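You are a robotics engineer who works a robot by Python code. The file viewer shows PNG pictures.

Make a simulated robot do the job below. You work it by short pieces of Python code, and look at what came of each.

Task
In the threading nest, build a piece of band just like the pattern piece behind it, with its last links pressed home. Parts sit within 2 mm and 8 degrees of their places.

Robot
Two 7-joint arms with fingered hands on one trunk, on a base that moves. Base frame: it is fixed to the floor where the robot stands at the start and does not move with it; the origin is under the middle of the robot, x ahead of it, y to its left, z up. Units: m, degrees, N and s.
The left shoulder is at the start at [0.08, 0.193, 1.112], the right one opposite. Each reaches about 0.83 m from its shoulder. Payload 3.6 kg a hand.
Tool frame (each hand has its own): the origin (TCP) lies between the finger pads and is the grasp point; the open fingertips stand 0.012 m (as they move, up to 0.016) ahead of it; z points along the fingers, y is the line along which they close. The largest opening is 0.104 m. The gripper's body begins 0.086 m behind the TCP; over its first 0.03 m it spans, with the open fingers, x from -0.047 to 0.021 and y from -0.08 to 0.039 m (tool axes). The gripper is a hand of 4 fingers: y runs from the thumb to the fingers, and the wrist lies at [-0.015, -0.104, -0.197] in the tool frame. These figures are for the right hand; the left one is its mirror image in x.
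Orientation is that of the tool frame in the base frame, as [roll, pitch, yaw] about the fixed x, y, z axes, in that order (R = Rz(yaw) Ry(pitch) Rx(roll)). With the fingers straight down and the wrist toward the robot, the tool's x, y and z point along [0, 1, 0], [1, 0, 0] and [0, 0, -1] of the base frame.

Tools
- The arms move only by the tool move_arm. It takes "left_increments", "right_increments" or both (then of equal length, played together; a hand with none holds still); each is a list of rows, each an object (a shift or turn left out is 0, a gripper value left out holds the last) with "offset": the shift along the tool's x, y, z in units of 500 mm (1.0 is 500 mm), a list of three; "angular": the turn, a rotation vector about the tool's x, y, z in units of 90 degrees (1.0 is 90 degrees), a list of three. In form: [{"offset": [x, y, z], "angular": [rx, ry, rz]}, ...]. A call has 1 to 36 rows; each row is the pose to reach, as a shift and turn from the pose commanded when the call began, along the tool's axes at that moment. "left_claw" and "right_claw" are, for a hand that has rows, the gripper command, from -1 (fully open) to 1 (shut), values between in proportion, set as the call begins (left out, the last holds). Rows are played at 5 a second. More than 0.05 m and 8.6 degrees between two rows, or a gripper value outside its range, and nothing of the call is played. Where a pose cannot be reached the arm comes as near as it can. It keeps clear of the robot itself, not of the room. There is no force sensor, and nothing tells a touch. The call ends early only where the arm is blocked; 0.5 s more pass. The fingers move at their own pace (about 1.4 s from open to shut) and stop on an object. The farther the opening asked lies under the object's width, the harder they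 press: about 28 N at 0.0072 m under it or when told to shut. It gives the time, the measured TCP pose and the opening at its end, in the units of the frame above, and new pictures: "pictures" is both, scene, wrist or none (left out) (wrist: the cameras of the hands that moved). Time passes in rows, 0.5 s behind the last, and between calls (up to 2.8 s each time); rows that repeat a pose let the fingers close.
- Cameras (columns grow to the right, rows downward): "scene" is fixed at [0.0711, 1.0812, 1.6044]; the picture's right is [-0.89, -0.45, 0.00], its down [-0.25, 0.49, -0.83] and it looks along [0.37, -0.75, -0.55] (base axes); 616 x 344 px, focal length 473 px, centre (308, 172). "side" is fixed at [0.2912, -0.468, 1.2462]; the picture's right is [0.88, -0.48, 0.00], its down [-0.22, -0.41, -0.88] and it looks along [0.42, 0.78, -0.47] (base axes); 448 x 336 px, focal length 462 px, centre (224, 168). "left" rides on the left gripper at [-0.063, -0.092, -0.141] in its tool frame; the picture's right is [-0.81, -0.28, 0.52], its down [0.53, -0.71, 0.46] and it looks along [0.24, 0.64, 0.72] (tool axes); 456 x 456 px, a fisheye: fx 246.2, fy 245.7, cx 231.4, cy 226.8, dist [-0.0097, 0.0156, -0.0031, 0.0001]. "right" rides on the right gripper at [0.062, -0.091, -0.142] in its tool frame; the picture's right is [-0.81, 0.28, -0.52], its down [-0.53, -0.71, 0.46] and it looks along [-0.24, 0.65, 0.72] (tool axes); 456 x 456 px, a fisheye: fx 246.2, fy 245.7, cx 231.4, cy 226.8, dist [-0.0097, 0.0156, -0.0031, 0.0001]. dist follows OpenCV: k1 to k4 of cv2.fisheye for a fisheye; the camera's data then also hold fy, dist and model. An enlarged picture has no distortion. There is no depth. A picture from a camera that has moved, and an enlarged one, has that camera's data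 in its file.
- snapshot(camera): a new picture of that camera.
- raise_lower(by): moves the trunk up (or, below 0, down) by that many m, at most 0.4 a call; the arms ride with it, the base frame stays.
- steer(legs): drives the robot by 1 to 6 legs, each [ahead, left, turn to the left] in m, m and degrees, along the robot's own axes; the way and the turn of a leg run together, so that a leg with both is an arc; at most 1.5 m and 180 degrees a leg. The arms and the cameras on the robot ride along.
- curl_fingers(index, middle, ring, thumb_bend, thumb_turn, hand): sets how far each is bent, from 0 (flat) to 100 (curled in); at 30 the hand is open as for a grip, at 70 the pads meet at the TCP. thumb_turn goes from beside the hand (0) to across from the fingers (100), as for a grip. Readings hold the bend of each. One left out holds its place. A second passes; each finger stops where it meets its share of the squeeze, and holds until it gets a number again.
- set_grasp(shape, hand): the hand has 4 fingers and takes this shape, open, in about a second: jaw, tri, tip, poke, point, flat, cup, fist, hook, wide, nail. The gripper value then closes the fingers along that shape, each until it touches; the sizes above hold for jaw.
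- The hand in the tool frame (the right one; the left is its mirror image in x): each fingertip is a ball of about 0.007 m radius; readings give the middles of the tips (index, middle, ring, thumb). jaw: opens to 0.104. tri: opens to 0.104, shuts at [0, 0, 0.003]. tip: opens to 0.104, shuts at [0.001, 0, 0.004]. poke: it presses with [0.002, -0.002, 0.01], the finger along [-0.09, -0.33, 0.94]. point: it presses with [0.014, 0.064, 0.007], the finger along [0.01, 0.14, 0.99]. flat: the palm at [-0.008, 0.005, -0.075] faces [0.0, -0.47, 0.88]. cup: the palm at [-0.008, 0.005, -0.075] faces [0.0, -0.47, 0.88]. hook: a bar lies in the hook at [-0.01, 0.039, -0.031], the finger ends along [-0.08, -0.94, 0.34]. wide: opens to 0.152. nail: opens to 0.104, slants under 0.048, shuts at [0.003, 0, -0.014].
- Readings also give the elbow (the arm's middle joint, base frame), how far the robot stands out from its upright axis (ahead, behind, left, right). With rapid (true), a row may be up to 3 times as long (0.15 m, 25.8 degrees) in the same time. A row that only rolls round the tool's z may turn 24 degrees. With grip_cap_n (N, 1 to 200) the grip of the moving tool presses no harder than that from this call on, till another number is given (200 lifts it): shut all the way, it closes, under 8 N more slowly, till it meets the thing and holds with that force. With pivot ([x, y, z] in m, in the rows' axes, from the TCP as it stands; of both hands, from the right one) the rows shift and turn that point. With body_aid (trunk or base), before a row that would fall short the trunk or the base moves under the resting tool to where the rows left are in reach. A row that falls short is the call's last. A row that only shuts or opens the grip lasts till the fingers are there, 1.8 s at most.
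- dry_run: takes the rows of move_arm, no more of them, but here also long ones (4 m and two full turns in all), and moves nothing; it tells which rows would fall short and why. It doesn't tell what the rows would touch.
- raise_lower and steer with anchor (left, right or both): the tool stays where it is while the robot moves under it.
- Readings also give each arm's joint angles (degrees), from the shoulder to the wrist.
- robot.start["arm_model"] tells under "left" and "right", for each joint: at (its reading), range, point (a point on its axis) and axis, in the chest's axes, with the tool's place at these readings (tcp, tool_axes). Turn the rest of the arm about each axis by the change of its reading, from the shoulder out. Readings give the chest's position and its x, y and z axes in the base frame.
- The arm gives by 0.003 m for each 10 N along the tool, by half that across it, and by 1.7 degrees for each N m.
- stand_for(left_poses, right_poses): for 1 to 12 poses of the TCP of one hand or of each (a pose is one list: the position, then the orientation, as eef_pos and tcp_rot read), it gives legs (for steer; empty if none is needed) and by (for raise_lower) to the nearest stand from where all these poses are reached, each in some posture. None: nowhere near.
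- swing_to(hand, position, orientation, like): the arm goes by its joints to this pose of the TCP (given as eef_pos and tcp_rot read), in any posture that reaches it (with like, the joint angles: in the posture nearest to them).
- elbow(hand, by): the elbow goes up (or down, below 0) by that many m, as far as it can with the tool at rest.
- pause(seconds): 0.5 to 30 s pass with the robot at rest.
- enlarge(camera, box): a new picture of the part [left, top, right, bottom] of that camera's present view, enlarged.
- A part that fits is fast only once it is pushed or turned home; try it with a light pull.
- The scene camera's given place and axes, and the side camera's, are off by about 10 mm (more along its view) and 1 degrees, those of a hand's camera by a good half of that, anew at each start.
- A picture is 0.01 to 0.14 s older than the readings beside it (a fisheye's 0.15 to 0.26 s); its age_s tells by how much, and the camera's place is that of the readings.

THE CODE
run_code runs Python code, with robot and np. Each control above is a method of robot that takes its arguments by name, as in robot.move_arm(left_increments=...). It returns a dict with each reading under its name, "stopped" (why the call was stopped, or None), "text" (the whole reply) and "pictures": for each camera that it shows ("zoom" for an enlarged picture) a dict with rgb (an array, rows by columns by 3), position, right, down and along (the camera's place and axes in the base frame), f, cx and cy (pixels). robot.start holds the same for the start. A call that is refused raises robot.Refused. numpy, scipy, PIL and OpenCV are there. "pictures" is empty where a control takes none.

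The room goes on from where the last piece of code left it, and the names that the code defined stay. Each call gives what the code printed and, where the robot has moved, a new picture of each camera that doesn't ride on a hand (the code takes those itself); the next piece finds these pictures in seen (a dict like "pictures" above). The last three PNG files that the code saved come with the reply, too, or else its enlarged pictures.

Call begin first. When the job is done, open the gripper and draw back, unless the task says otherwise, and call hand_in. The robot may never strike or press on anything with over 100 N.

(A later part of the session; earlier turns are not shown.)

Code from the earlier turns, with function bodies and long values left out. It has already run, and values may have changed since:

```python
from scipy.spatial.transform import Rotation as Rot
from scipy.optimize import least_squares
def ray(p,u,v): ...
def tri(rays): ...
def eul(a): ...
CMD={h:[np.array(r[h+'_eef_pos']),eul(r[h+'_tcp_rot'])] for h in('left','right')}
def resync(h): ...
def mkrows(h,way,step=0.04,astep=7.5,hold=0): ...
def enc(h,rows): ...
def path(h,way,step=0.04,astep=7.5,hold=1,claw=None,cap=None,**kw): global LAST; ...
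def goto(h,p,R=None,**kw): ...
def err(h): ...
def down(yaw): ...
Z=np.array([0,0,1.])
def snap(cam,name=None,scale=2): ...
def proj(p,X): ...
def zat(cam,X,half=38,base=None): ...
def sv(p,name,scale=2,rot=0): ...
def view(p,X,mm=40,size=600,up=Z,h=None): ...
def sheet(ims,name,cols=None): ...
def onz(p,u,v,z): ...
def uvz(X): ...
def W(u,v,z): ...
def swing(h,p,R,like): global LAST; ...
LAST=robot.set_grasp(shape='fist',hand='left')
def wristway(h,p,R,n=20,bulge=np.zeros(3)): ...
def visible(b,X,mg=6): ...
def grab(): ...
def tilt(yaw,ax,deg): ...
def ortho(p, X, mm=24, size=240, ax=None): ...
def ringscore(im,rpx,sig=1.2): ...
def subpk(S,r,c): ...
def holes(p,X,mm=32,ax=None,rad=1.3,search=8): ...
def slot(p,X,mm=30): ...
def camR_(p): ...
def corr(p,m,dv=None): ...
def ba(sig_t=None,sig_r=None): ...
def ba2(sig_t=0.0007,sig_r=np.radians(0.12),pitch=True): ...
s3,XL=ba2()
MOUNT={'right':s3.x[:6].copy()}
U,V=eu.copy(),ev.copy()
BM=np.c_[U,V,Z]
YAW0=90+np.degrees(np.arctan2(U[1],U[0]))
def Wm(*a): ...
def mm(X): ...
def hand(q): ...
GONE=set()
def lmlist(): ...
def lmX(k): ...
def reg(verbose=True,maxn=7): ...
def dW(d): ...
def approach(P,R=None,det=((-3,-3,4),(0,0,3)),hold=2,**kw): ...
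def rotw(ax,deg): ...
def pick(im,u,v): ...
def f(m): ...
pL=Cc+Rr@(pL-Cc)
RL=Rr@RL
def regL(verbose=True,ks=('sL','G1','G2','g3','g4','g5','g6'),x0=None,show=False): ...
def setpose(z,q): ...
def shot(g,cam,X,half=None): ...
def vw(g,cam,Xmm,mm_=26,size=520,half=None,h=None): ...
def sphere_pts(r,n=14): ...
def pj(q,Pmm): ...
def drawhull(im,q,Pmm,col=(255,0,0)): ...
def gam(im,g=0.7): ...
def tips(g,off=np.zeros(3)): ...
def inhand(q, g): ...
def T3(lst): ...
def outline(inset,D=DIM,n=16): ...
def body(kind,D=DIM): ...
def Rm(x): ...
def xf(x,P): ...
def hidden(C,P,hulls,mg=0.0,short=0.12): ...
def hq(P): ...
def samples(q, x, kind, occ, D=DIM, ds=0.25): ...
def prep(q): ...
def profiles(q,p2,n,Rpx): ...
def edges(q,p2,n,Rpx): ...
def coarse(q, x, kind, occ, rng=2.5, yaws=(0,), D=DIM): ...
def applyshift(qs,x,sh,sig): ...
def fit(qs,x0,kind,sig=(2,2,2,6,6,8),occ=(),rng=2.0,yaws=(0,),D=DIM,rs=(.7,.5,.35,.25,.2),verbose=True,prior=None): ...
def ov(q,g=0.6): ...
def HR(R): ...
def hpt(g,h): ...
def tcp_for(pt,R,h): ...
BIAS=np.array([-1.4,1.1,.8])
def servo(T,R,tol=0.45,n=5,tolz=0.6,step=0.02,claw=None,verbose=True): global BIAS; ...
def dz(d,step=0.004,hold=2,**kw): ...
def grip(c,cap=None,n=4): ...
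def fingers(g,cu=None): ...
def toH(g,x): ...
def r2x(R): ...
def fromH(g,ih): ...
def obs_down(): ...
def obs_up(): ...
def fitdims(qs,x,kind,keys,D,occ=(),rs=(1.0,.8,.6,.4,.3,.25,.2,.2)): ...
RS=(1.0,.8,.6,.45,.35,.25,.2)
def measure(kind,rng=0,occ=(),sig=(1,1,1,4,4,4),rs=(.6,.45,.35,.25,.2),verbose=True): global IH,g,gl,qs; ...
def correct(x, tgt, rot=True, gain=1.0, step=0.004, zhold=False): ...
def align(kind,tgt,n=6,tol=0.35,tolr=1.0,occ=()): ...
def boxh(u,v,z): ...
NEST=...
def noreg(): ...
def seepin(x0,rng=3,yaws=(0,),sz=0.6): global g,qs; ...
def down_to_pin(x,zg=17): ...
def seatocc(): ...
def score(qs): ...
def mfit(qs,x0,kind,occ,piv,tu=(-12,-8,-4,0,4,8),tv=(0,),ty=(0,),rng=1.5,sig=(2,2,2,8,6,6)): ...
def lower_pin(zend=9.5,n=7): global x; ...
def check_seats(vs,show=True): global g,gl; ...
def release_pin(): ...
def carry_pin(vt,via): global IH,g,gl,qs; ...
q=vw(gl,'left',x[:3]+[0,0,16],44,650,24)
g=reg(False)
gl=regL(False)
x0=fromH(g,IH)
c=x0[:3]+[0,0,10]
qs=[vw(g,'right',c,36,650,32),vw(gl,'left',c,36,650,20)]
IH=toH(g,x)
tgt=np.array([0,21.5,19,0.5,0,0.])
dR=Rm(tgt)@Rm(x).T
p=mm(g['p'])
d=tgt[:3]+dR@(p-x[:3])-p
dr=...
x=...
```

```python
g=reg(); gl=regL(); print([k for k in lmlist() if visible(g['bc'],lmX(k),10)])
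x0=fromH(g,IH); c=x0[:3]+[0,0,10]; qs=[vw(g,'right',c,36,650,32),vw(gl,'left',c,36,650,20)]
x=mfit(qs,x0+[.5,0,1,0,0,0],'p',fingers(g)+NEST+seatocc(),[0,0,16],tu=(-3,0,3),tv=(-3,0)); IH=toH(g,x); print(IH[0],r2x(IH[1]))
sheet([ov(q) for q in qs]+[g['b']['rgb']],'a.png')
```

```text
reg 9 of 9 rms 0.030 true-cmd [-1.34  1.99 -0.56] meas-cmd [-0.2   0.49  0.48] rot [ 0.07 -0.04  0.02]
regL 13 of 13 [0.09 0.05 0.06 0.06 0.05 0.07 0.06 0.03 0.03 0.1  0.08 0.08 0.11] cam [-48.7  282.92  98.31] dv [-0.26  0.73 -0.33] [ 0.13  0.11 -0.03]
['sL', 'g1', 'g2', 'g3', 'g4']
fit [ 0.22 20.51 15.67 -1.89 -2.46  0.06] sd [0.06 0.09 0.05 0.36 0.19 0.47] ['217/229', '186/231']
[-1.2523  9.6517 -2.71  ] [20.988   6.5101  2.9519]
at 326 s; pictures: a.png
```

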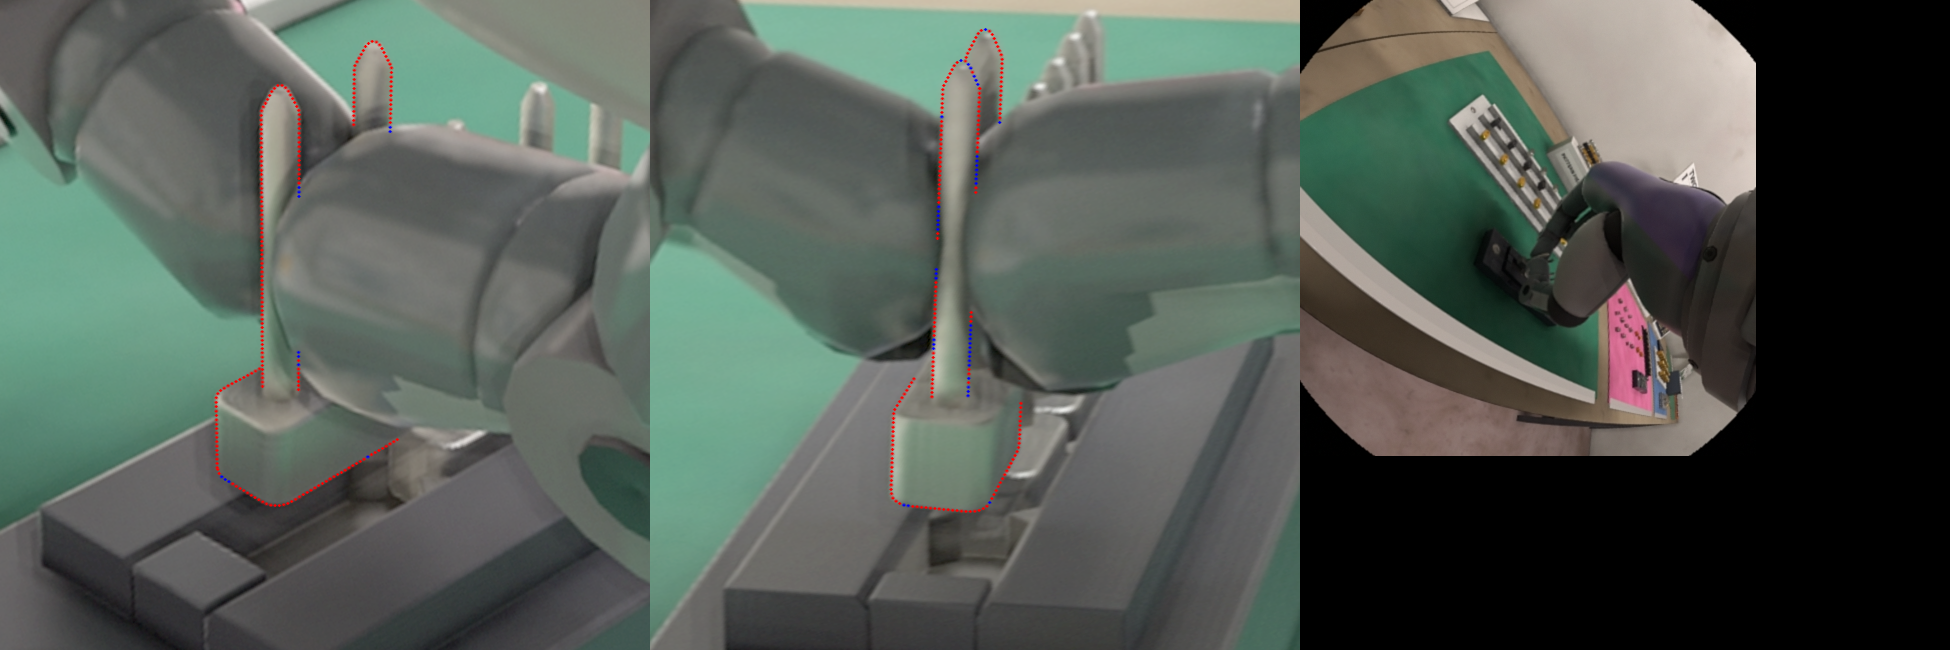

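```python
def solve_pose(C,Xs,D,st=0.0008,sr=.12,sg=0.00004):
    use=np.ones(len(Xs),bool)
    def res(x): return np.cross(Xs-C-x[:3],Rot.from_rotvec(x[3:]).apply(D))
    for it in range(max(1,len(Xs)//2)):
        s=least_squares(lambda x:np.r_[res(x)[use].ravel()/sg,x[:3]/st,x[3:]/np.radians(sr)],np.zeros(6),x_scale=1e-3,loss='soft_l1',f_scale=2)
        e=np.linalg.norm(res(s.x),axis=1)*1000
        if e[use].max()<0.2: break
        use[np.argmax(e*use)]=False
    return s.x,e,use
def detect(q,k,search):
    if k in XL: return [(XL[k],ray(q,*proj(q,slot(q,XL[k],20)[0])[0])[1])]
    hs,sc,_=holes(q,lmX(k),22,search=search)
    return [(XL[k+'ab'[j]],ray(q,*proj(q,hs[j])[0])[1]) for j in(0,1)]
def reg(verbose=True,maxn=7):
    global BIAS
    b=snap('right'); bc=corr(b,MOUNT['right']); pm=hand(bc)[0]; p2=CMD['right'][0]+dW(BIAS); bc['position']=bc['position']+p2-pm
    ks=[k for k in lmlist() if visible(bc,lmX(k),10) and np.linalg.norm(lmX(k)-bc['position'])<0.33][:maxn]
    Zs={k:zat('right',lmX(k),28,bc) for k in ks}; ok=False
    for search in(2.5,4):
        obs=[]
        for k in ks:
            try: obs+=detect(setpose(Zs[k],bc),k,search)
            except Exception as e: pass
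        if len(obs)<3: break
        x,e,use=solve_pose(bc['position'],np.array([o[0] for o in obs]),np.array([o[1] for o in obs]))
        q=corr(bc,np.zeros(6),x); p,R=hand(q)
        ok=use.sum()>=max(3,.7*len(obs)) and np.linalg.norm(p-p2)<0.0035 and np.degrees(np.linalg.norm(x[3:]))<0.5
        if ok: break
    if not ok: raise RuntimeError('right registration doubtful %s %d'%(ks,len(obs)))
    BIAS=0.5*BIAS+0.5*(p-CMD['right'][0])@BM*1000
    if verbose: print('reg',use.sum(),'of',len(obs),'rms %.3f'%np.sqrt((e[use]**2).mean()),'true-cmd',((p-CMD['right'][0])@BM*1000).round(2))
    return {'b':b,'p':p,'R':R,'bc':q,'n':use.sum()}
LOFF=gl['bc']['position']-CMD['left'][0]; LR=camR_(gl['bc'])
def regL(verbose=True):
    global LOFF,LR
    b=snap('left'); bc=dict(b); bc.update(position=CMD['left'][0]+LOFF); Mr=camR_(corr(b,MOUNT['left'])); Mr=Rot.from_matrix([Mr,LR]).mean().as_matrix(); bc.update(right=Mr[:,0],down=Mr[:,1],along=Mr[:,2])
    ks=[k for k in LKS if k not in GONE and proj(bc,lmX(k))[0][0]<452]; Zs={k:zat('left',lmX(k),18,bc) for k in ks}; ok=False
    for search in(3,5,1.5):
        q=bc
        for s_ in(search,1.5):
            obs=[]
            for k in ks:
                try: obs+=[(X,camR_(bc)@camR_(q).T@d) for X,d in detect(setpose(Zs[k],q),k,s_)]
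                except Exception as e: pass
            x,e,use=solve_pose(bc['position'],np.array([o[0] for o in obs]),np.array([o[1] for o in obs]),.001,.15,.00005); q=corr(bc,np.zeros(6),x)
        ok=use.sum()>=max(5,.75*len(obs)) and np.linalg.norm(x[:3])<0.003 and np.degrees(np.linalg.norm(x[3:]))<0.6
        if ok: break
    if not ok: raise RuntimeError('left registration doubtful')
    LOFF=q['position']-CMD['left'][0]; LR=camR_(q)
    if verbose: print('regL',use.sum(),'of',len(obs),'rms %.3f'%np.sqrt((e[use]**2).mean()),'cam',mm(q['position']).round(2))
    return {'b':b,'bc':q}
LKS=['sL','G1','G2','g3','g4','g5','g6']
def quality(qs): return min(q['fit'][1].mean() for q in qs)
_measure0=measure
def measure(kind,occ=(),qmin=0.7,**kw):
    global IH
    ih=IH; x=_measure0(kind,occ=occ,**kw)
    if quality(qs)<qmin+.08:
        x=mfit(qs,fromH(g,ih),kind,fingers(g)+list(occ),[0,0,16 if kind=='p' else 2],tu=(-4,0,4),rng=1.2); IH=toH(g,x)
    if quality(qs)<qmin: sheet([ov(q) for q in qs],'a.png'); raise RuntimeError('poor fit')
    return x
x=align('p',[0,20.8,15.,0.3,0,0],occ=NEST+seatocc(),tol=.33)
sheet([ov(q)[:,120:480] for q in qs],'a.png')
```

```text
fit [ 0.22 20.54 15.69 -1.95 -2.48  0.13] sd [0.06 0.09 0.05 0.35 0.19 0.44] ['220/228', '193/235']
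fit [ 0.51 20.47 15.43  0.08 -0.09  0.15] sd [0.06 0.09 0.05 0.36 0.21 0.48] ['222/228', '188/232']
fit [-0.89 21.08 15.32  0.44  0.32  0.13] sd [0.06 0.09 0.05 0.35 0.21 0.54] ['220/229', '187/231']
fit [-0.16 20.6  15.36  0.58  0.41  0.13] sd [0.06 0.09 0.05 0.36 0.21 0.49] ['221/230', '184/230']
aligned
at 329 s; pictures: scene, side, a.png
```

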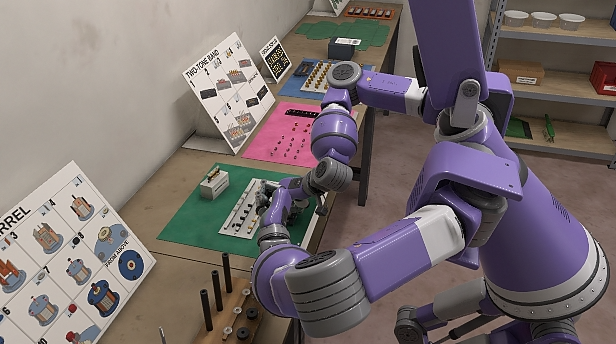

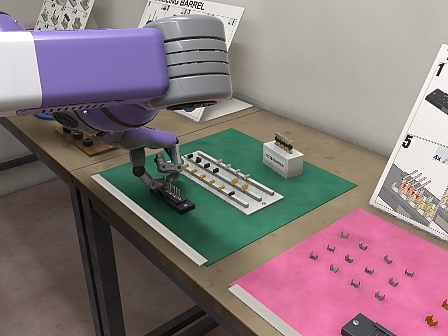

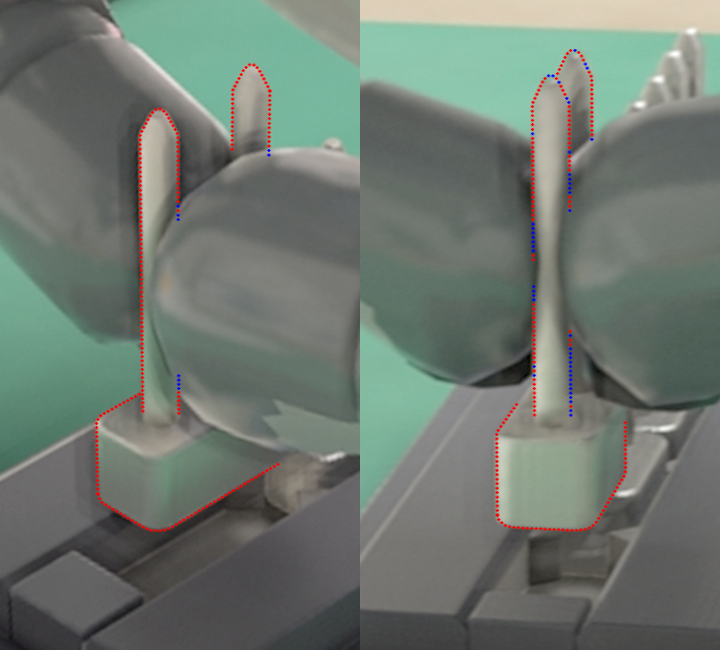

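```python
lower_pin()
sheet([ov(q)[:,120:480] for q in qs],'a.png')
```

```text
fit [ 0.79 20.81 14.29  0.63  0.44  0.13] sd [0.06 0.09 0.05 0.33 0.2  0.42] ['220/231', '189/232']
   hand [ 1.29 12.59 20.21] IH [-1.37  9.73 -2.52]
fit [ 0.22 20.64 12.91  0.58  0.41 -0.03] sd [0.05 0.09 0.05 0.34 0.2  0.43] ['221/231', '187/234']
   hand [ 0.72 12.42 18.83] IH [-1.37  9.73 -2.51]
fit [ 0.   20.68 11.66  0.16  0.81  0.13] sd [0.07 0.11 0.07 0.38 0.24 0.49] ['189/202', '168/229']
fit [-0.   20.68 11.66  0.17  0.83  0.11] sd [0.07 0.11 0.07 0.38 0.24 0.49] ['189/202', '167/228']
   hand [ 0.69 12.43 17.42] IH [-1.55  9.69 -2.35]
fit [-0.07 20.69 11.36 -0.46  0.45  0.11] sd [0.07 0.11 0.1  0.39 0.25 0.51] ['189/201', '145/206']
fit [-0.07 20.69 11.36 -0.49  0.43  0.09] sd [0.07 0.11 0.1  0.39 0.25 0.5 ] ['189/201', '146/206']
   hand [ 0.38 12.7  17.14] IH [-1.3   9.46 -2.49]
fit [-0.03 20.66 11.27 -1.15 -0.16  0.15] sd [0.07 0.1  0.08 0.35 0.23 0.46] ['185/195', '142/187']
fit [-0.03 20.66 11.27 -1.16 -0.17  0.14] sd [0.07 0.1  0.08 0.35 0.23 0.46] ['185/195', '142/187']
   hand [ 0.24 12.85 16.71] IH [-1.08  9.19 -2.25]
fit [ 0.08 20.51 10.96 -3.75 -0.8   0.01] sd [0.08 0.11 0.08 0.38 0.24 0.46] ['179/187', '144/184']
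   hand [ 0.07 13.23 15.74] IH [-0.72  8.48 -1.84]
fit [ 0.   20.59 11.01 -4.51 -0.81  0.19] sd [0.09 0.12 0.09 0.39 0.25 0.5 ] ['182/191', '150/191']
   hand [ 0.36 13.03 15.23] IH [-1.03  8.52 -1.21]
at 334 s; pictures: scene, side, a.png
```

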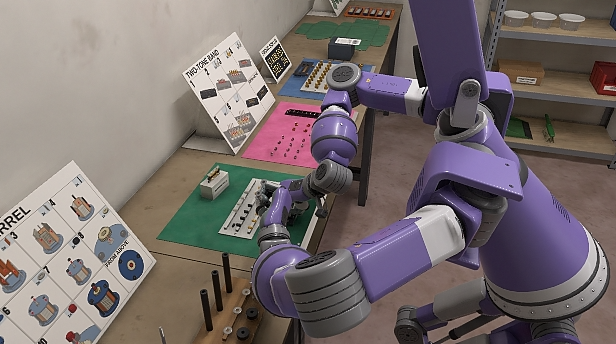

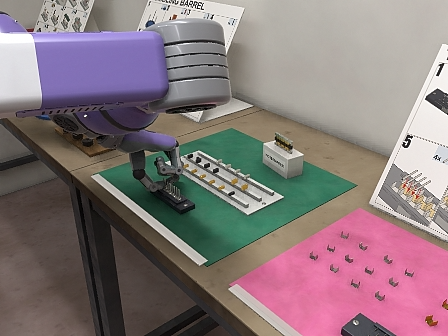

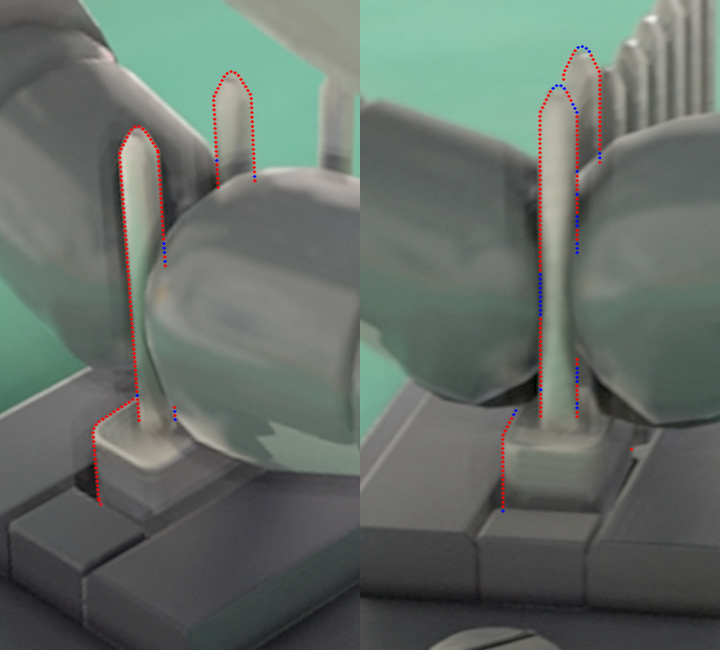

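```python
dz(1.3); x=measure('p',occ=NEST+seatocc()); print('   hand',mm(g['p']).round(2),(mm(g['p'])-mm(CMD['right'][0])).round(2))
goto('right',CMD['right'][0]+dW([0,.9,0]),hold=2); x=measure('p',occ=NEST+seatocc()); print('   hand',mm(g['p']).round(2),(mm(g['p'])-mm(CMD['right'][0])).round(2))
sheet([ov(q)[:,120:480] for q in qs],'a.png')
```

```text
fit [ 0.02 20.6  11.16 -1.74 -0.17  0.04] sd [0.09 0.11 0.09 0.38 0.27 0.49] ['193/204', '148/193']
fit [ 0.02 20.61 11.16 -1.71 -0.15  0.04] sd [0.09 0.11 0.09 0.37 0.27 0.5 ] ['192/204', '149/193']
   hand [ 0.45 12.65 15.62] [-1.55  1.9   0.64]
fit [-0.04 20.67 11.1  -3.27 -0.91  0.03] sd [0.09 0.13 0.1  0.44 0.28 0.49] ['175/188', '152/192']
   hand [ 0.3  12.91 15.48] [-1.7   1.27  0.5 ]
at 335 s; pictures: scene, side, a.png
```

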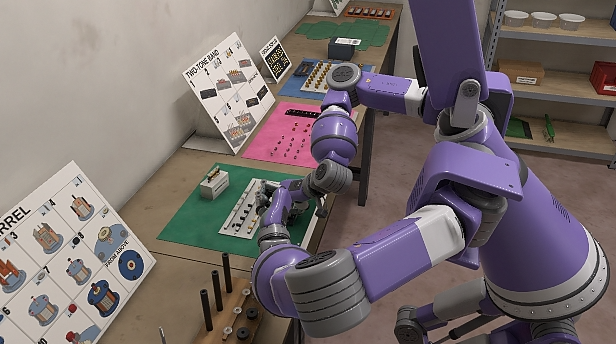

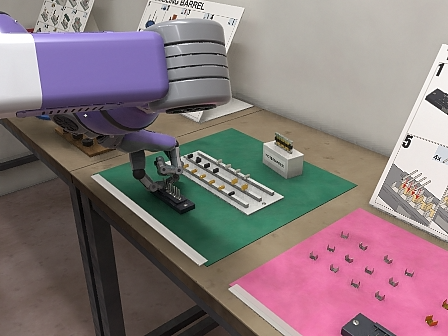

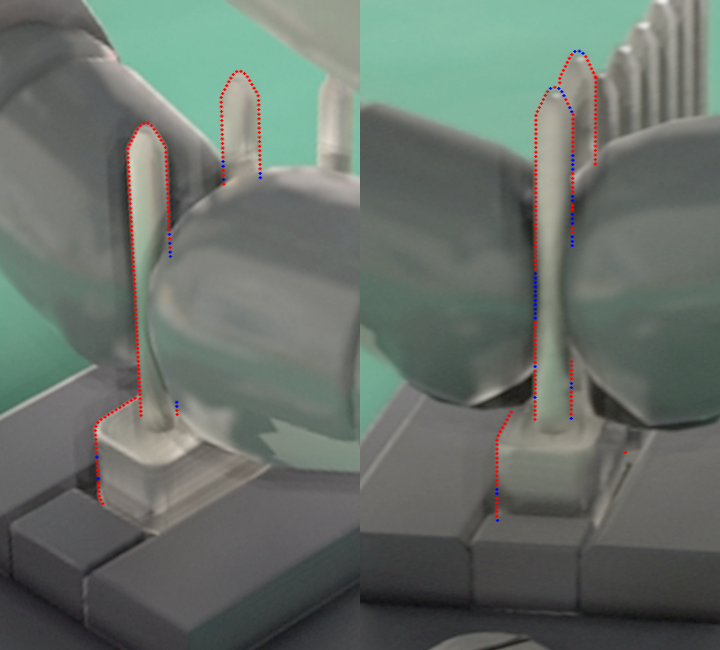

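```python
def st():
    global x
    x=measure('p',occ=NEST+seatocc(),verbose=False); print(x.round(2),'hand',mm(g['p']).round(2),(mm(g['p'])-mm(CMD['right'][0])).round(2))
dz(1.2); st()
if x[2]<11.5: dz(1.0); st()
sheet([ov(q)[:,120:480] for q in qs],'a.png')
```

```text
fit [-0.32 21.69 10.53 -0.86 -0.52 -0.12] sd [0.09 0.12 0.09 0.41 0.25 0.48] ['171/183', '135/177']
[-0.32 21.69 10.53 -0.86 -0.52 -0.12] hand [-0.23 13.83 15.42] [-2.22  2.18 -0.76]
fit [-0.22 21.21 11.77 -0.81 -0.45 -0.07] sd [0.07 0.1  0.07 0.35 0.22 0.45] ['188/201', '149/207']
[-0.22 21.21 11.77 -0.81 -0.45 -0.07] hand [-0.12 13.35 16.64] [-2.12  1.7  -0.55]
at 337 s; pictures: scene, side, a.png
```

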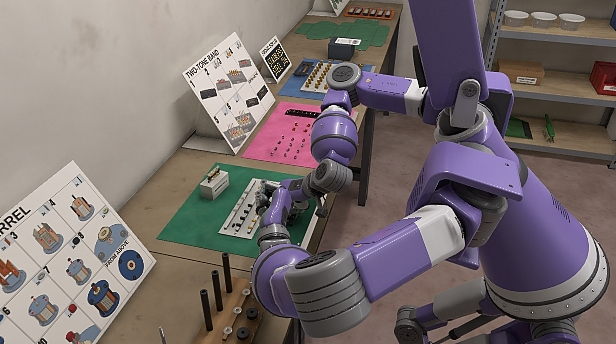

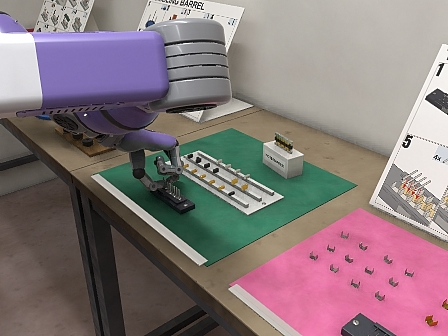

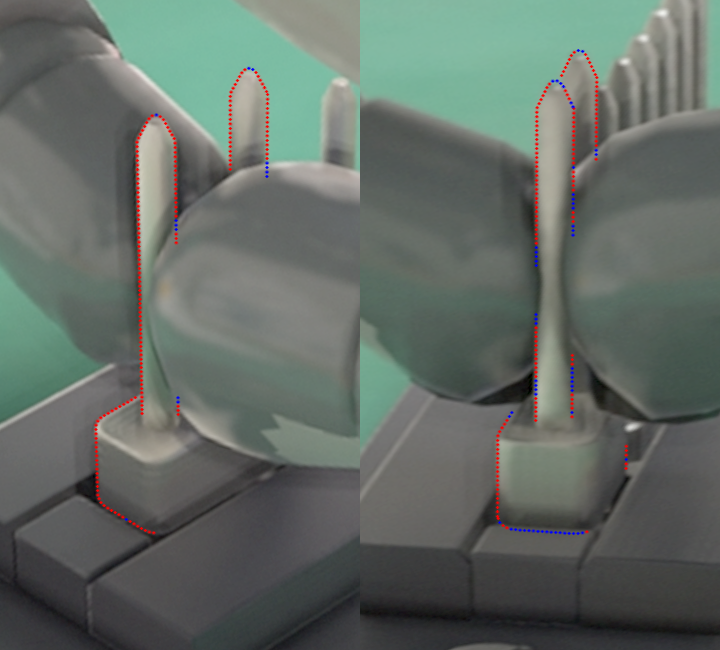

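```python
for i in range(3):
    dz(-1); st()
    if x[2]<9.5 or np.abs(x[3:5]).max()>3: break
sheet([ov(q)[:,120:480] for q in qs],'a.png')
```

```text
fit [-0.01 20.78 11.26 -1.58 -0.81 -0.1 ] sd [0.08 0.11 0.09 0.38 0.24 0.49] ['180/200', '148/193']
[-0.01 20.78 11.26 -1.58 -0.81 -0.1 ] hand [ 0.18 12.91 16.03] [-1.81  1.27 -0.15]
fit [ 0.04 20.81 11.15 -3.47  1.19  0.72] sd [0.1  0.12 0.1  0.39 0.28 0.56] ['177/187', '141/187']
[ 0.04 20.81 11.15 -3.47  1.19  0.72] hand [ 0.55 13.42 15.77] [-1.44  1.77  0.58]
at 338 s; pictures: scene, side, a.png
```

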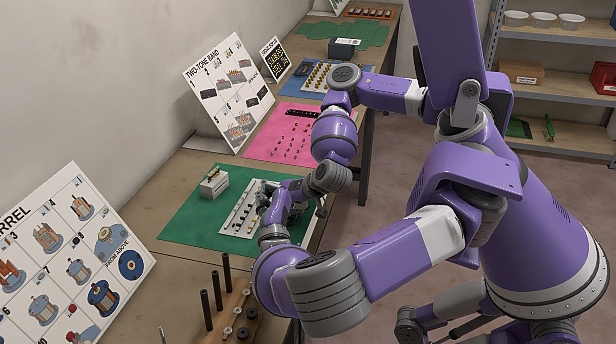

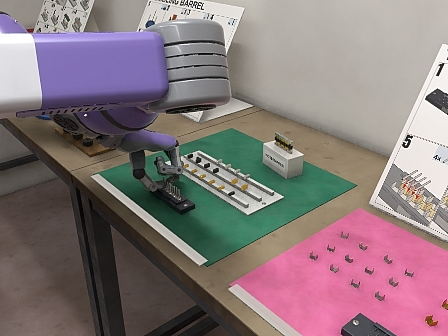

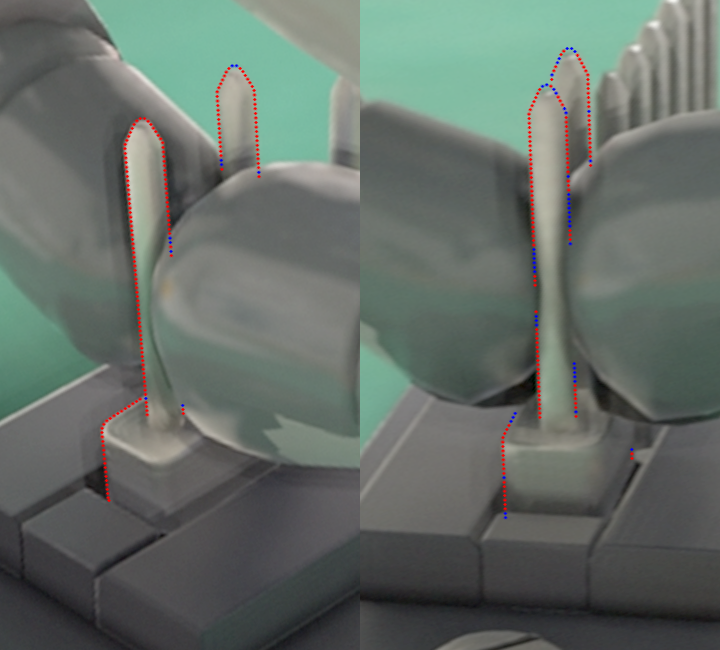

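```python
goto('right',CMD['right'][0]+dW([0,.6,.8]),hold=2); st()
if x[1]<21.05: dz(.7); st()
if x[1]>=21.05 and x[2]<11.3:
    for i in range(2):
        if x[2]>9.6: dz(-1); st()
sheet([ov(q)[:,120:480] for q in qs],'a.png')
```

```text
fit [-0.06 21.02 10.68 -1.46  2.93  0.64] sd [0.11 0.14 0.09 0.43 0.31 0.51] ['174/182', '123/167']
[-0.06 21.02 10.68 -1.46  2.93  0.64] hand [ 0.62 13.58 15.59] [-1.37  1.33 -0.39]
fit [-0.04 21.62 11.59 -3.68  1.32  0.94] sd [0.1  0.13 0.1  0.45 0.3  0.52] ['165/174', '129/167']
[-0.04 21.62 11.59 -3.68  1.32  0.94] hand [ 0.45 14.55 16.65] [-1.54  2.3  -0.03]
at 340 s; pictures: scene, side, a.png
```

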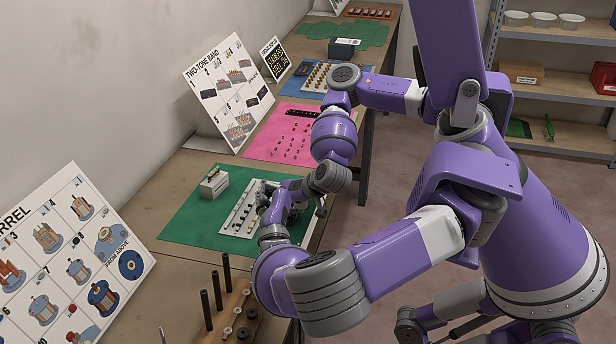

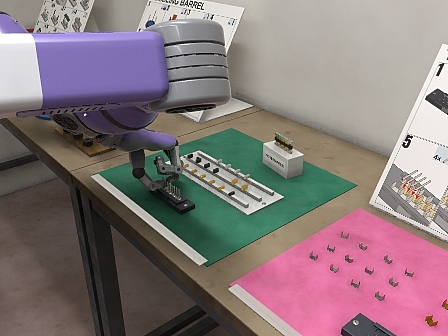

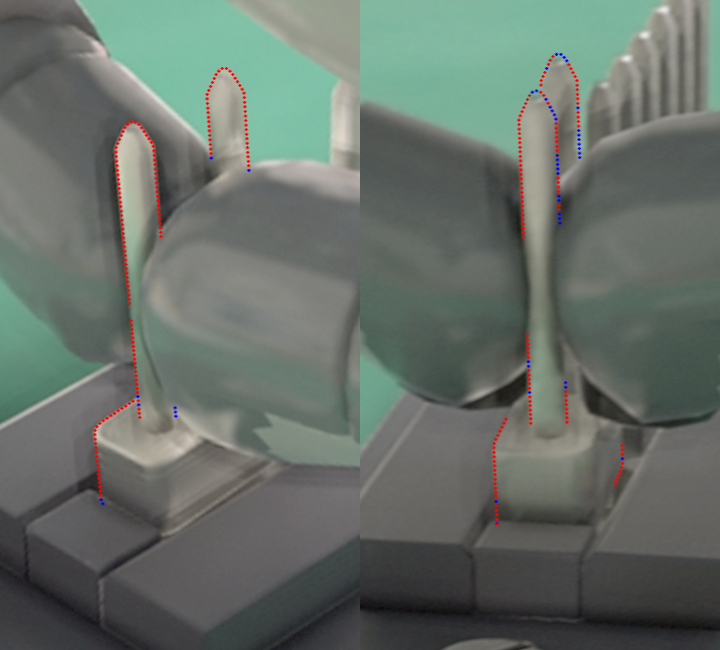

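```python
dz(-1.2); st()
if x[2]<11: dz(-1.0); st()
sheet([ov(q)[:,120:480] for q in qs],'a.png')
```

```text
fit [-0.02 21.51 10.77 -3.31  1.21  0.53] sd [0.1  0.14 0.09 0.46 0.3  0.56] ['157/164', '114/153']
[-0.02 21.51 10.77 -3.31  1.21  0.53] hand [ 0.37 14.47 15.8 ] [-1.62  2.23  0.32]
fit [-0.16 21.65  9.95 -2.93  0.84  0.39] sd [0.12 0.15 0.11 0.53 0.34 0.7 ] ['165/170', '105/150']
[-0.16 21.65  9.95 -2.93  0.84  0.39] hand [ 0.33 14.4  14.83] [-1.67  2.15  0.35]
at 341 s; pictures: scene, side, a.png
```

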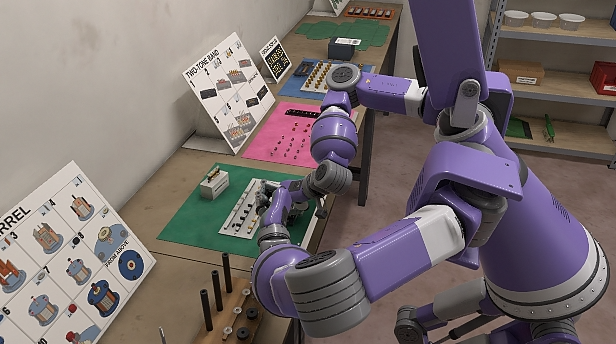

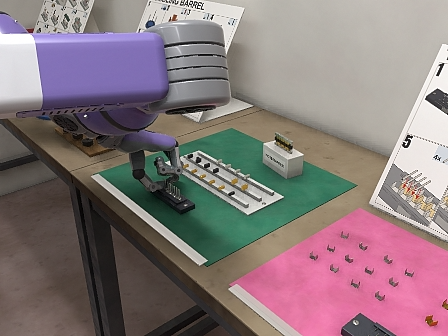

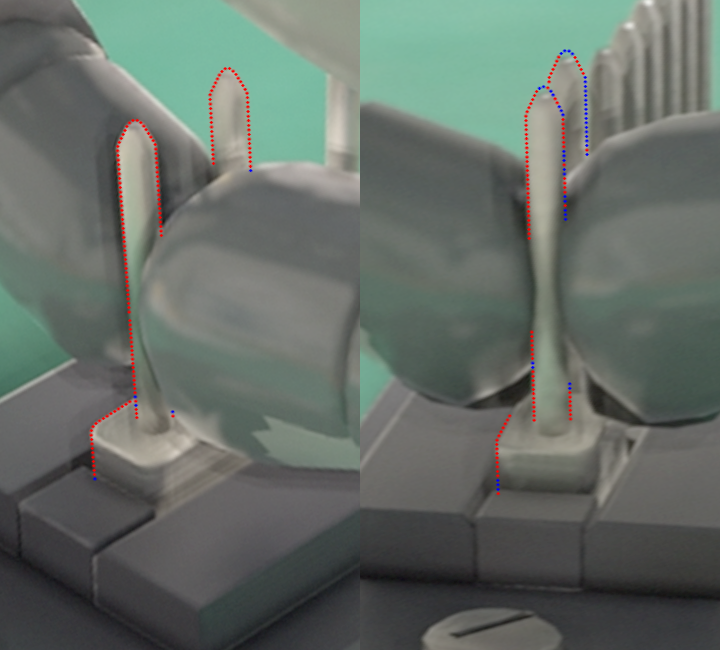

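```python
grip(0.92,5,3); grip(0.8,5,2); dz(24,step=0.008); goto('right',Wm(12,-32,52),down(YAW0),step=0.012,astep=5,hold=2); goto('left',pL,RL,step=0.02,hold=2)
check_seats([-21,-7,7,21])
```

```text
w 0.0035 [0.0043, 0.0085, -0.0132] [0.0028, -0.0084, -0.0142] [75.0, 93.0, 95.0, 50.0, 100.0]
w 0.0092 [0.0039, 0.0128, -0.0126] [0.0033, -0.0122, -0.0149] [73.0, 93.0, 95.0, 50.0, 100.0]
fit [ -0.05 -20.9    8.39  -0.04   0.04   1.16] sd [0.06 0.07 0.1  0.24 0.2  0.32] ['227/243', '161/184']
fit [-0.33 -6.59  8.46 -0.01  0.1   0.15] sd [0.05 0.06 0.08 0.21 0.17 0.3 ] ['227/236', '164/185']
fit [-0.27  6.74  8.44  0.04  0.11 -0.68] sd [0.05 0.05 0.08 0.18 0.17 0.32] ['220/237', '168/186']
fit [-0.3  21.3   8.45 -0.15  0.05 -0.2 ] sd [0.05 0.06 0.09 0.22 0.16 0.29] ['207/220', '234/275']
at 347 s; pictures: scene, side, a.png
```

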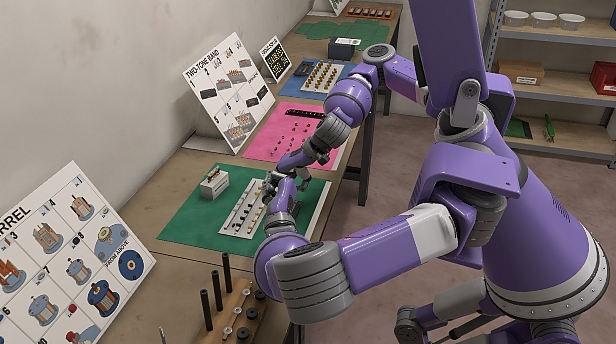

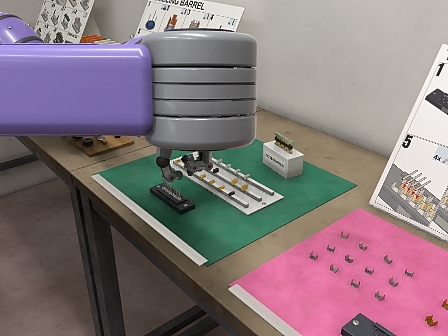

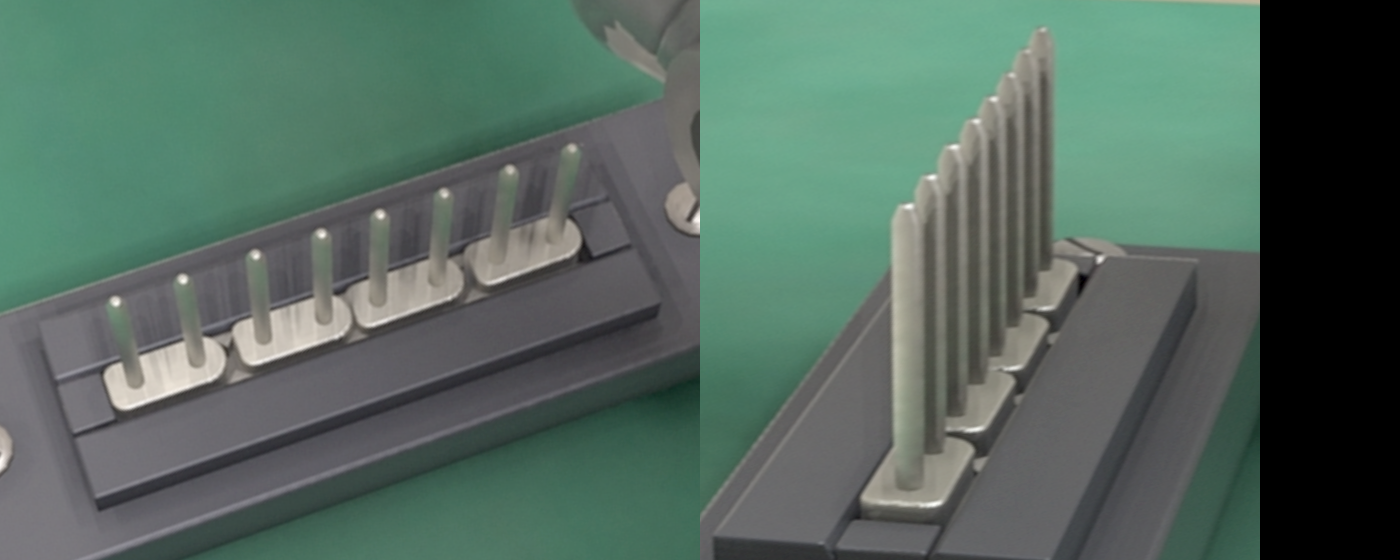

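```python
AXV=(V,-U)
NEW={'k1':Wm(115,97.9,17.3),'k2':Wm(115,69.9,17.3),'k3':Wm(115,41.9,17.3),'k4':Wm(115,13.9,17.3),'bt':Wm(83,-70.1,14.27),'bl':Wm(132,90,5),'tL':Wm(115,120,2.5),'tR':Wm(115,-120,2.5)}
NV=[]
def collect():
    g=reg(); NV.append({k:shot(g,'right',X,28) for k,X in NEW.items() if visible(g['bc'],X,10)}); print(list(NV[-1]))
collect()
for P,yaw in(((60,-40,60),20),((100,-40,60),50),((115,-30,60),90),((83,-42,45),90)):
    path('right',[(Wm(P),down(YAW0+yaw))],step=0.025,hold=3); collect()
ims=[ortho(d[k],NEW[k],26,150)[0] if k in d else np.zeros((150,150,3),np.uint8) for d in NV for k in NEW]
sheet([gam(i) for i in ims],'a.png',8)
```

```text
reg 11 of 11 rms 0.025 true-cmd [-1.35  0.55 -0.13]
['k1', 'k2', 'k3', 'k4', 'bl', 'tL']
reg 12 of 12 rms 0.022 true-cmd [-1.08  0.06 -0.06]
['k1', 'k2', 'k3', 'k4', 'bl', 'tL']
reg 12 of 12 rms 0.024 true-cmd [-0.91 -0.59  0.4 ]
['k1', 'k2', 'k3', 'k4', 'bt', 'bl', 'tL', 'tR']
reg 12 of 12 rms 0.029 true-cmd [-0.34 -0.2   0.56]
['k1', 'bt', 'tL', 'tR']
reg 3 of 4 rms 0.008 true-cmd [-0.61 -0.22  0.88]
['bt', 'tR']
at 353 s; pictures: scene, side, a.png
```

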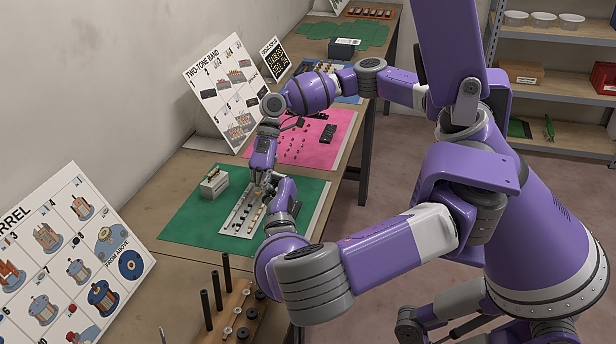

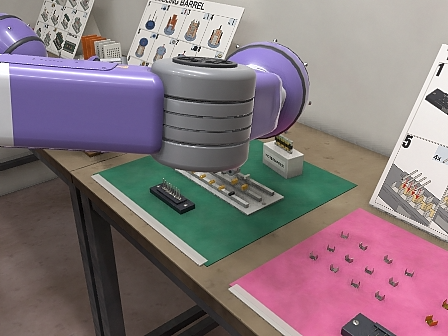

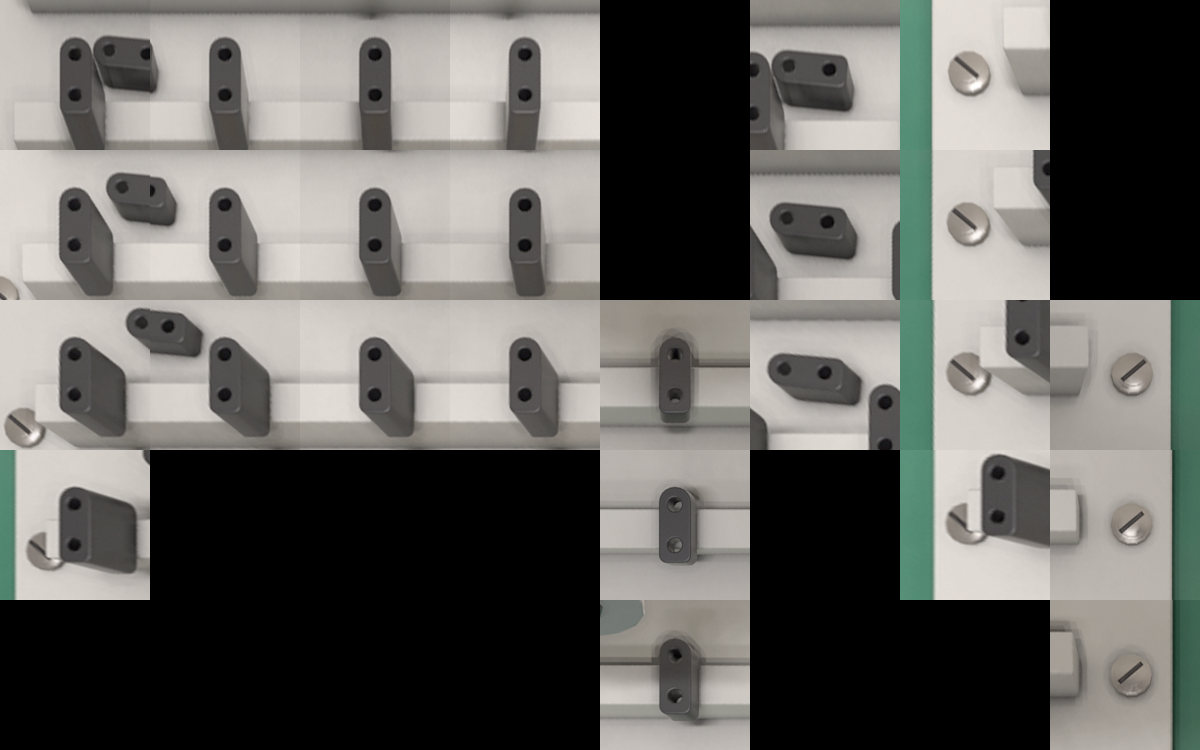

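```python
AX={'bl':(rotw(Z,-6)@V,rotw(Z,-6)@-U)}
def detect(q,k,search):
    if k in XL: return [(XL[k],ray(q,*proj(q,slot(q,XL[k],20)[0])[0])[1])]
    hs,sc,_=holes(q,lmX(k),22,ax=AX.get(k),search=search)
    return [(XL[k+'ab'[j]],ray(q,*proj(q,hs[j])[0])[1]) for j in(0,1)]
NEW['bl']=Wm(133.5,92.5,5.5); NEW['tL']=Wm(115.2,121,2.5); NEW['tR']=Wm(115.2,-121,2.5)
for k,X in NEW.items():
    vs=[d[k] for i,d in enumerate(NV) if k in d and not(k=='tL' and i>2)]
    if k[0]=='t':
        P,e=tri([ray(q,*proj(q,slot(q,X,20)[0])[0]) for q in vs]); XL[k]=P; print(k,mm(P).round(2),(np.array(e)*1000).round(2))
    else:
        hs=[holes(q,X,22,ax=AX.get(k),search=3)[0] for q in vs]
        for j in(0,1):
            P,e=tri([ray(q,*proj(q,h[j])[0]) for q,h in zip(vs,hs)]); XL[k+'ab'[j]]=P; print(k,mm(P).round(2),(np.array(e)*1000).round(2))
```

```text
k1 [118.47  97.87  17.38] [0.08 0.08 0.02 0.03]
k1 [111.52  97.91  17.33] [0.07 0.05 0.02 0.05]
k2 [118.51  69.91  17.32] [0.03 0.03 0.01]
k2 [111.53  69.92  17.29] [0.02 0.03 0.01]
k3 [118.49  41.89  17.34] [0.02 0.04 0.02]
k3 [111.49  41.91  17.34] [0.02 0.03 0.02]
k4 [118.51  13.91  17.31] [0.01 0.03 0.02]
k4 [111.51  13.91  17.31] [0.02 0.04 0.02]
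bt [ 86.11 -70.43  15.24] [0.17 0.26 0.22]
bt [ 79.43 -70.11  14.33] [0.06 0.13 0.13]
bl [131.81  95.75   6.52] [0.05 0.09 0.04]
bl [131.34  88.88   6.31] [0.04 0.08 0.04]
tL [115.02 120.92   3.73] [0.05 0.09 0.04]
tR [ 115.01 -121.15    3.61] [0.08 0.13 0.2 ]
at 353 s; pictures: none, as the robot has not moved
```

```python
XL['bta']=Wm(86.47,-70.1,14.28); XL['btb']=Wm(79.47,-70.1,14.28); XL['tR']=Wm(115,-121.05,3.67)
def lmlist(): return [k for k in('sL','sR','tL','G2','G1','bl','k4','g6','g4','k2','tR','bt','g1','g2','g3','g5','k1','k3') if k not in GONE]
LKS=['sL','G1','G2','bt','g4','g5','g6']
HN=np.array([0,3.3,2.2]); ZR=10.27
TRAY={**{'g%d'%(i+1):np.array([83.,97.9-28*i,ZR,0,0,90]) for i in range(6)},**{'k%d'%(i+1):np.array([115.,97.9-28*i,ZR,0,0,90]) for i in range(4)},**{'c%d'%(i+1):np.array([147.,41.9-28*i,ZR,0,0,90]) for i in range(4)}}
def hover(k):
    global g,qs
    x=TRAY[k]; R=down(YAW0+90)
    if x[1]>20 and np.linalg.norm(CMD['left'][0]-pL)<0.01: obs_up()
    T=tcp_for(x[:3]+[0,0,14],R,HN); c=mm(CMD['right'][0])
    path('right',[(Wm(c[0],c[1],max(c[2],48)),None),(Wm(T[0],T[1],48),R),(Wm(T-BIAS),R)],step=0.025,hold=3,claw=0.85,cap=5)
    g=reg(); qs=[vw(g,'right',x[:3]+[0,0,3],30,560,28)]
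    y=fit(qs,x,k[0],sig=(1,1,.05,.1,.1,3),occ=fingers(g),rng=1.0,rs=(.5,.35,.25,.2)); return y
y=hover('g1'); print(LAST['right_joint angles'])
sheet([ov(qs[0]),g['b']],'a.png')
```

```text
reg 10 of 11 rms 0.036 true-cmd [0.36 0.06 0.07]
fit [83.12 97.87 10.27 -0.    0.   90.18] sd [0.06 0.08 0.05 0.1  0.1  1.26] ['109/109']
[113.9, 25.5, -98.6, 74.0, 116.7, -50.8, -53.4]
at 357 s; pictures: scene, side, a.png
```

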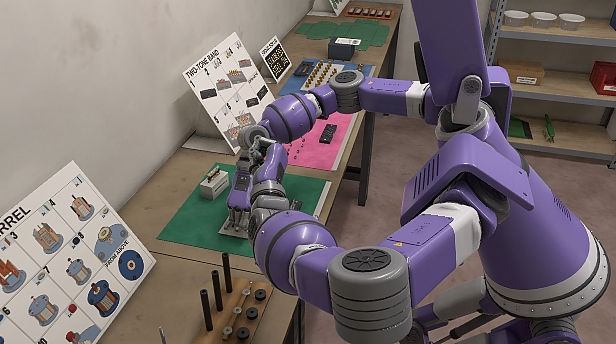

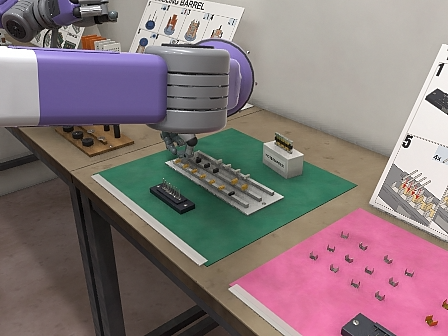

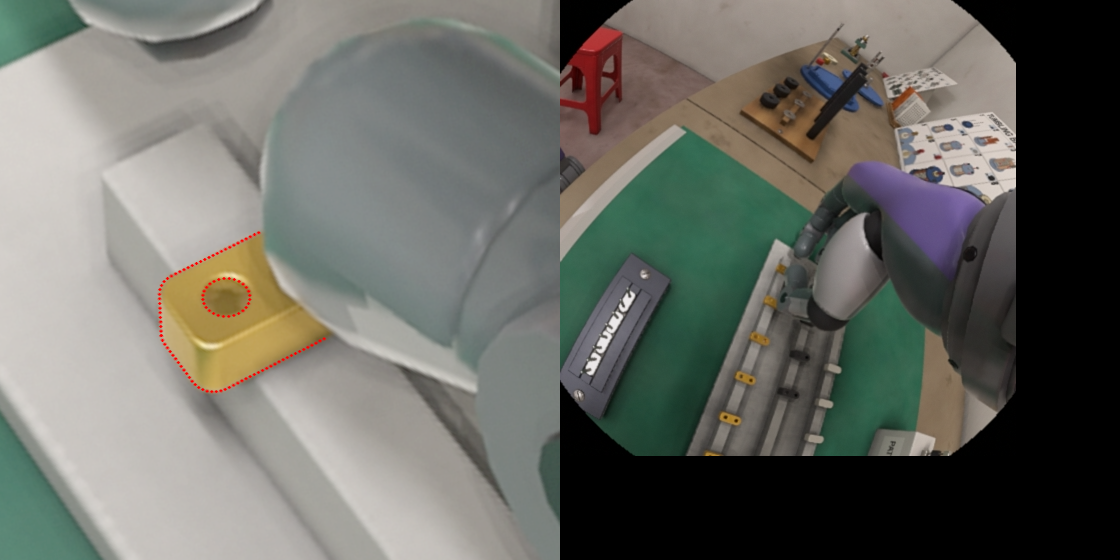

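```python
def to_link(k,y,h0=0.15):
    global g
    R=down(YAW0+y[5]); GONE.add(k)
    g=servo(tcp_for(y[:3]+[0,0,h0+3],R,HN),R,tol=.45,n=4,tolz=.8,step=0.005)
    T=tcp_for(y[:3]+[0,0,h0],R,HN); dz(T[2]-mm(g['p'])[2],step=0.002); g=reg(); e=T-mm(g['p']); print('at link, err',e.round(2))
    if abs(e[2])>.55: dz(e[2]); g=reg(); e=T-mm(g['p']); print('at link, err',e.round(2))
    return e
e=to_link('g1',y)
q0=vw(g,'right',y[:3]+[0,0,3],30,500,28); sheet([gam(q0['rgb'])],'a.png')
```

```text
servo err [-0.22 -0.19  0.45]
reg 11 of 11 rms 0.051 true-cmd [0.05 0.13 0.29]
at link, err [-0.19 -0.18 -0.39]
at 359 s; pictures: scene, side, a.png
```

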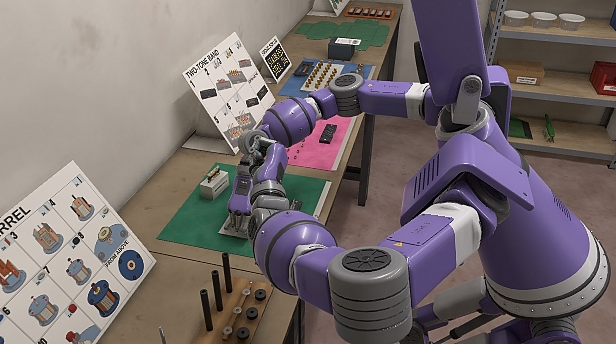

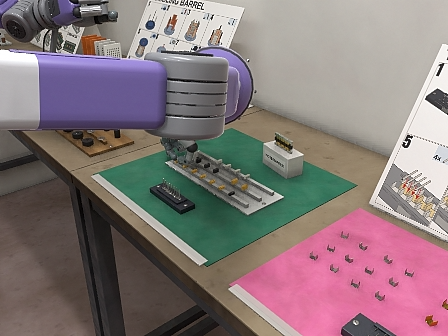

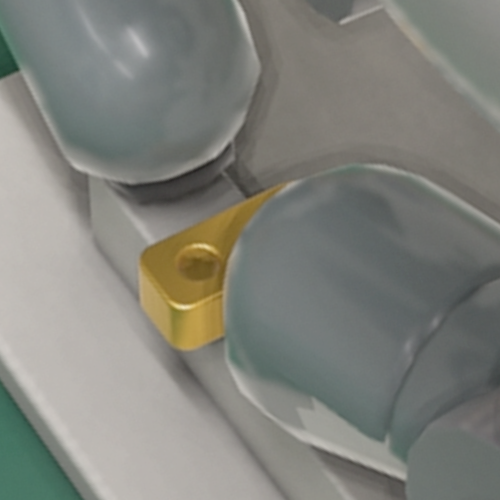

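```python
grip(1.0,5,8); g=reg(); q1=vw(g,'right',y[:3]+[0,0,3],30,450,28)
dz(4,step=0.002); g=reg(); q2=vw(g,'right',y[:3]+[0,0,7],30,450,28); print(LAST['right_gripper_width'])
z=robot.enlarge(camera='side',box=[166,146,194,167])['pictures']['zoom']
sheet([gam(q['rgb']) for q in(q1,q2,z)],'a.png')
```

```text
w 0.0 [0.0035, 0.0049, -0.0134] [0.0025, -0.0105, -0.015] [76.0, 100.0, 100.0, 50.0, 100.0]
reg 11 of 11 rms 0.038 true-cmd [-0.1   0.22  0.51]
reg 11 of 11 rms 0.046 true-cmd [0.77 0.65 0.29]
0.0
at 362 s; pictures: scene, side, a.png
```

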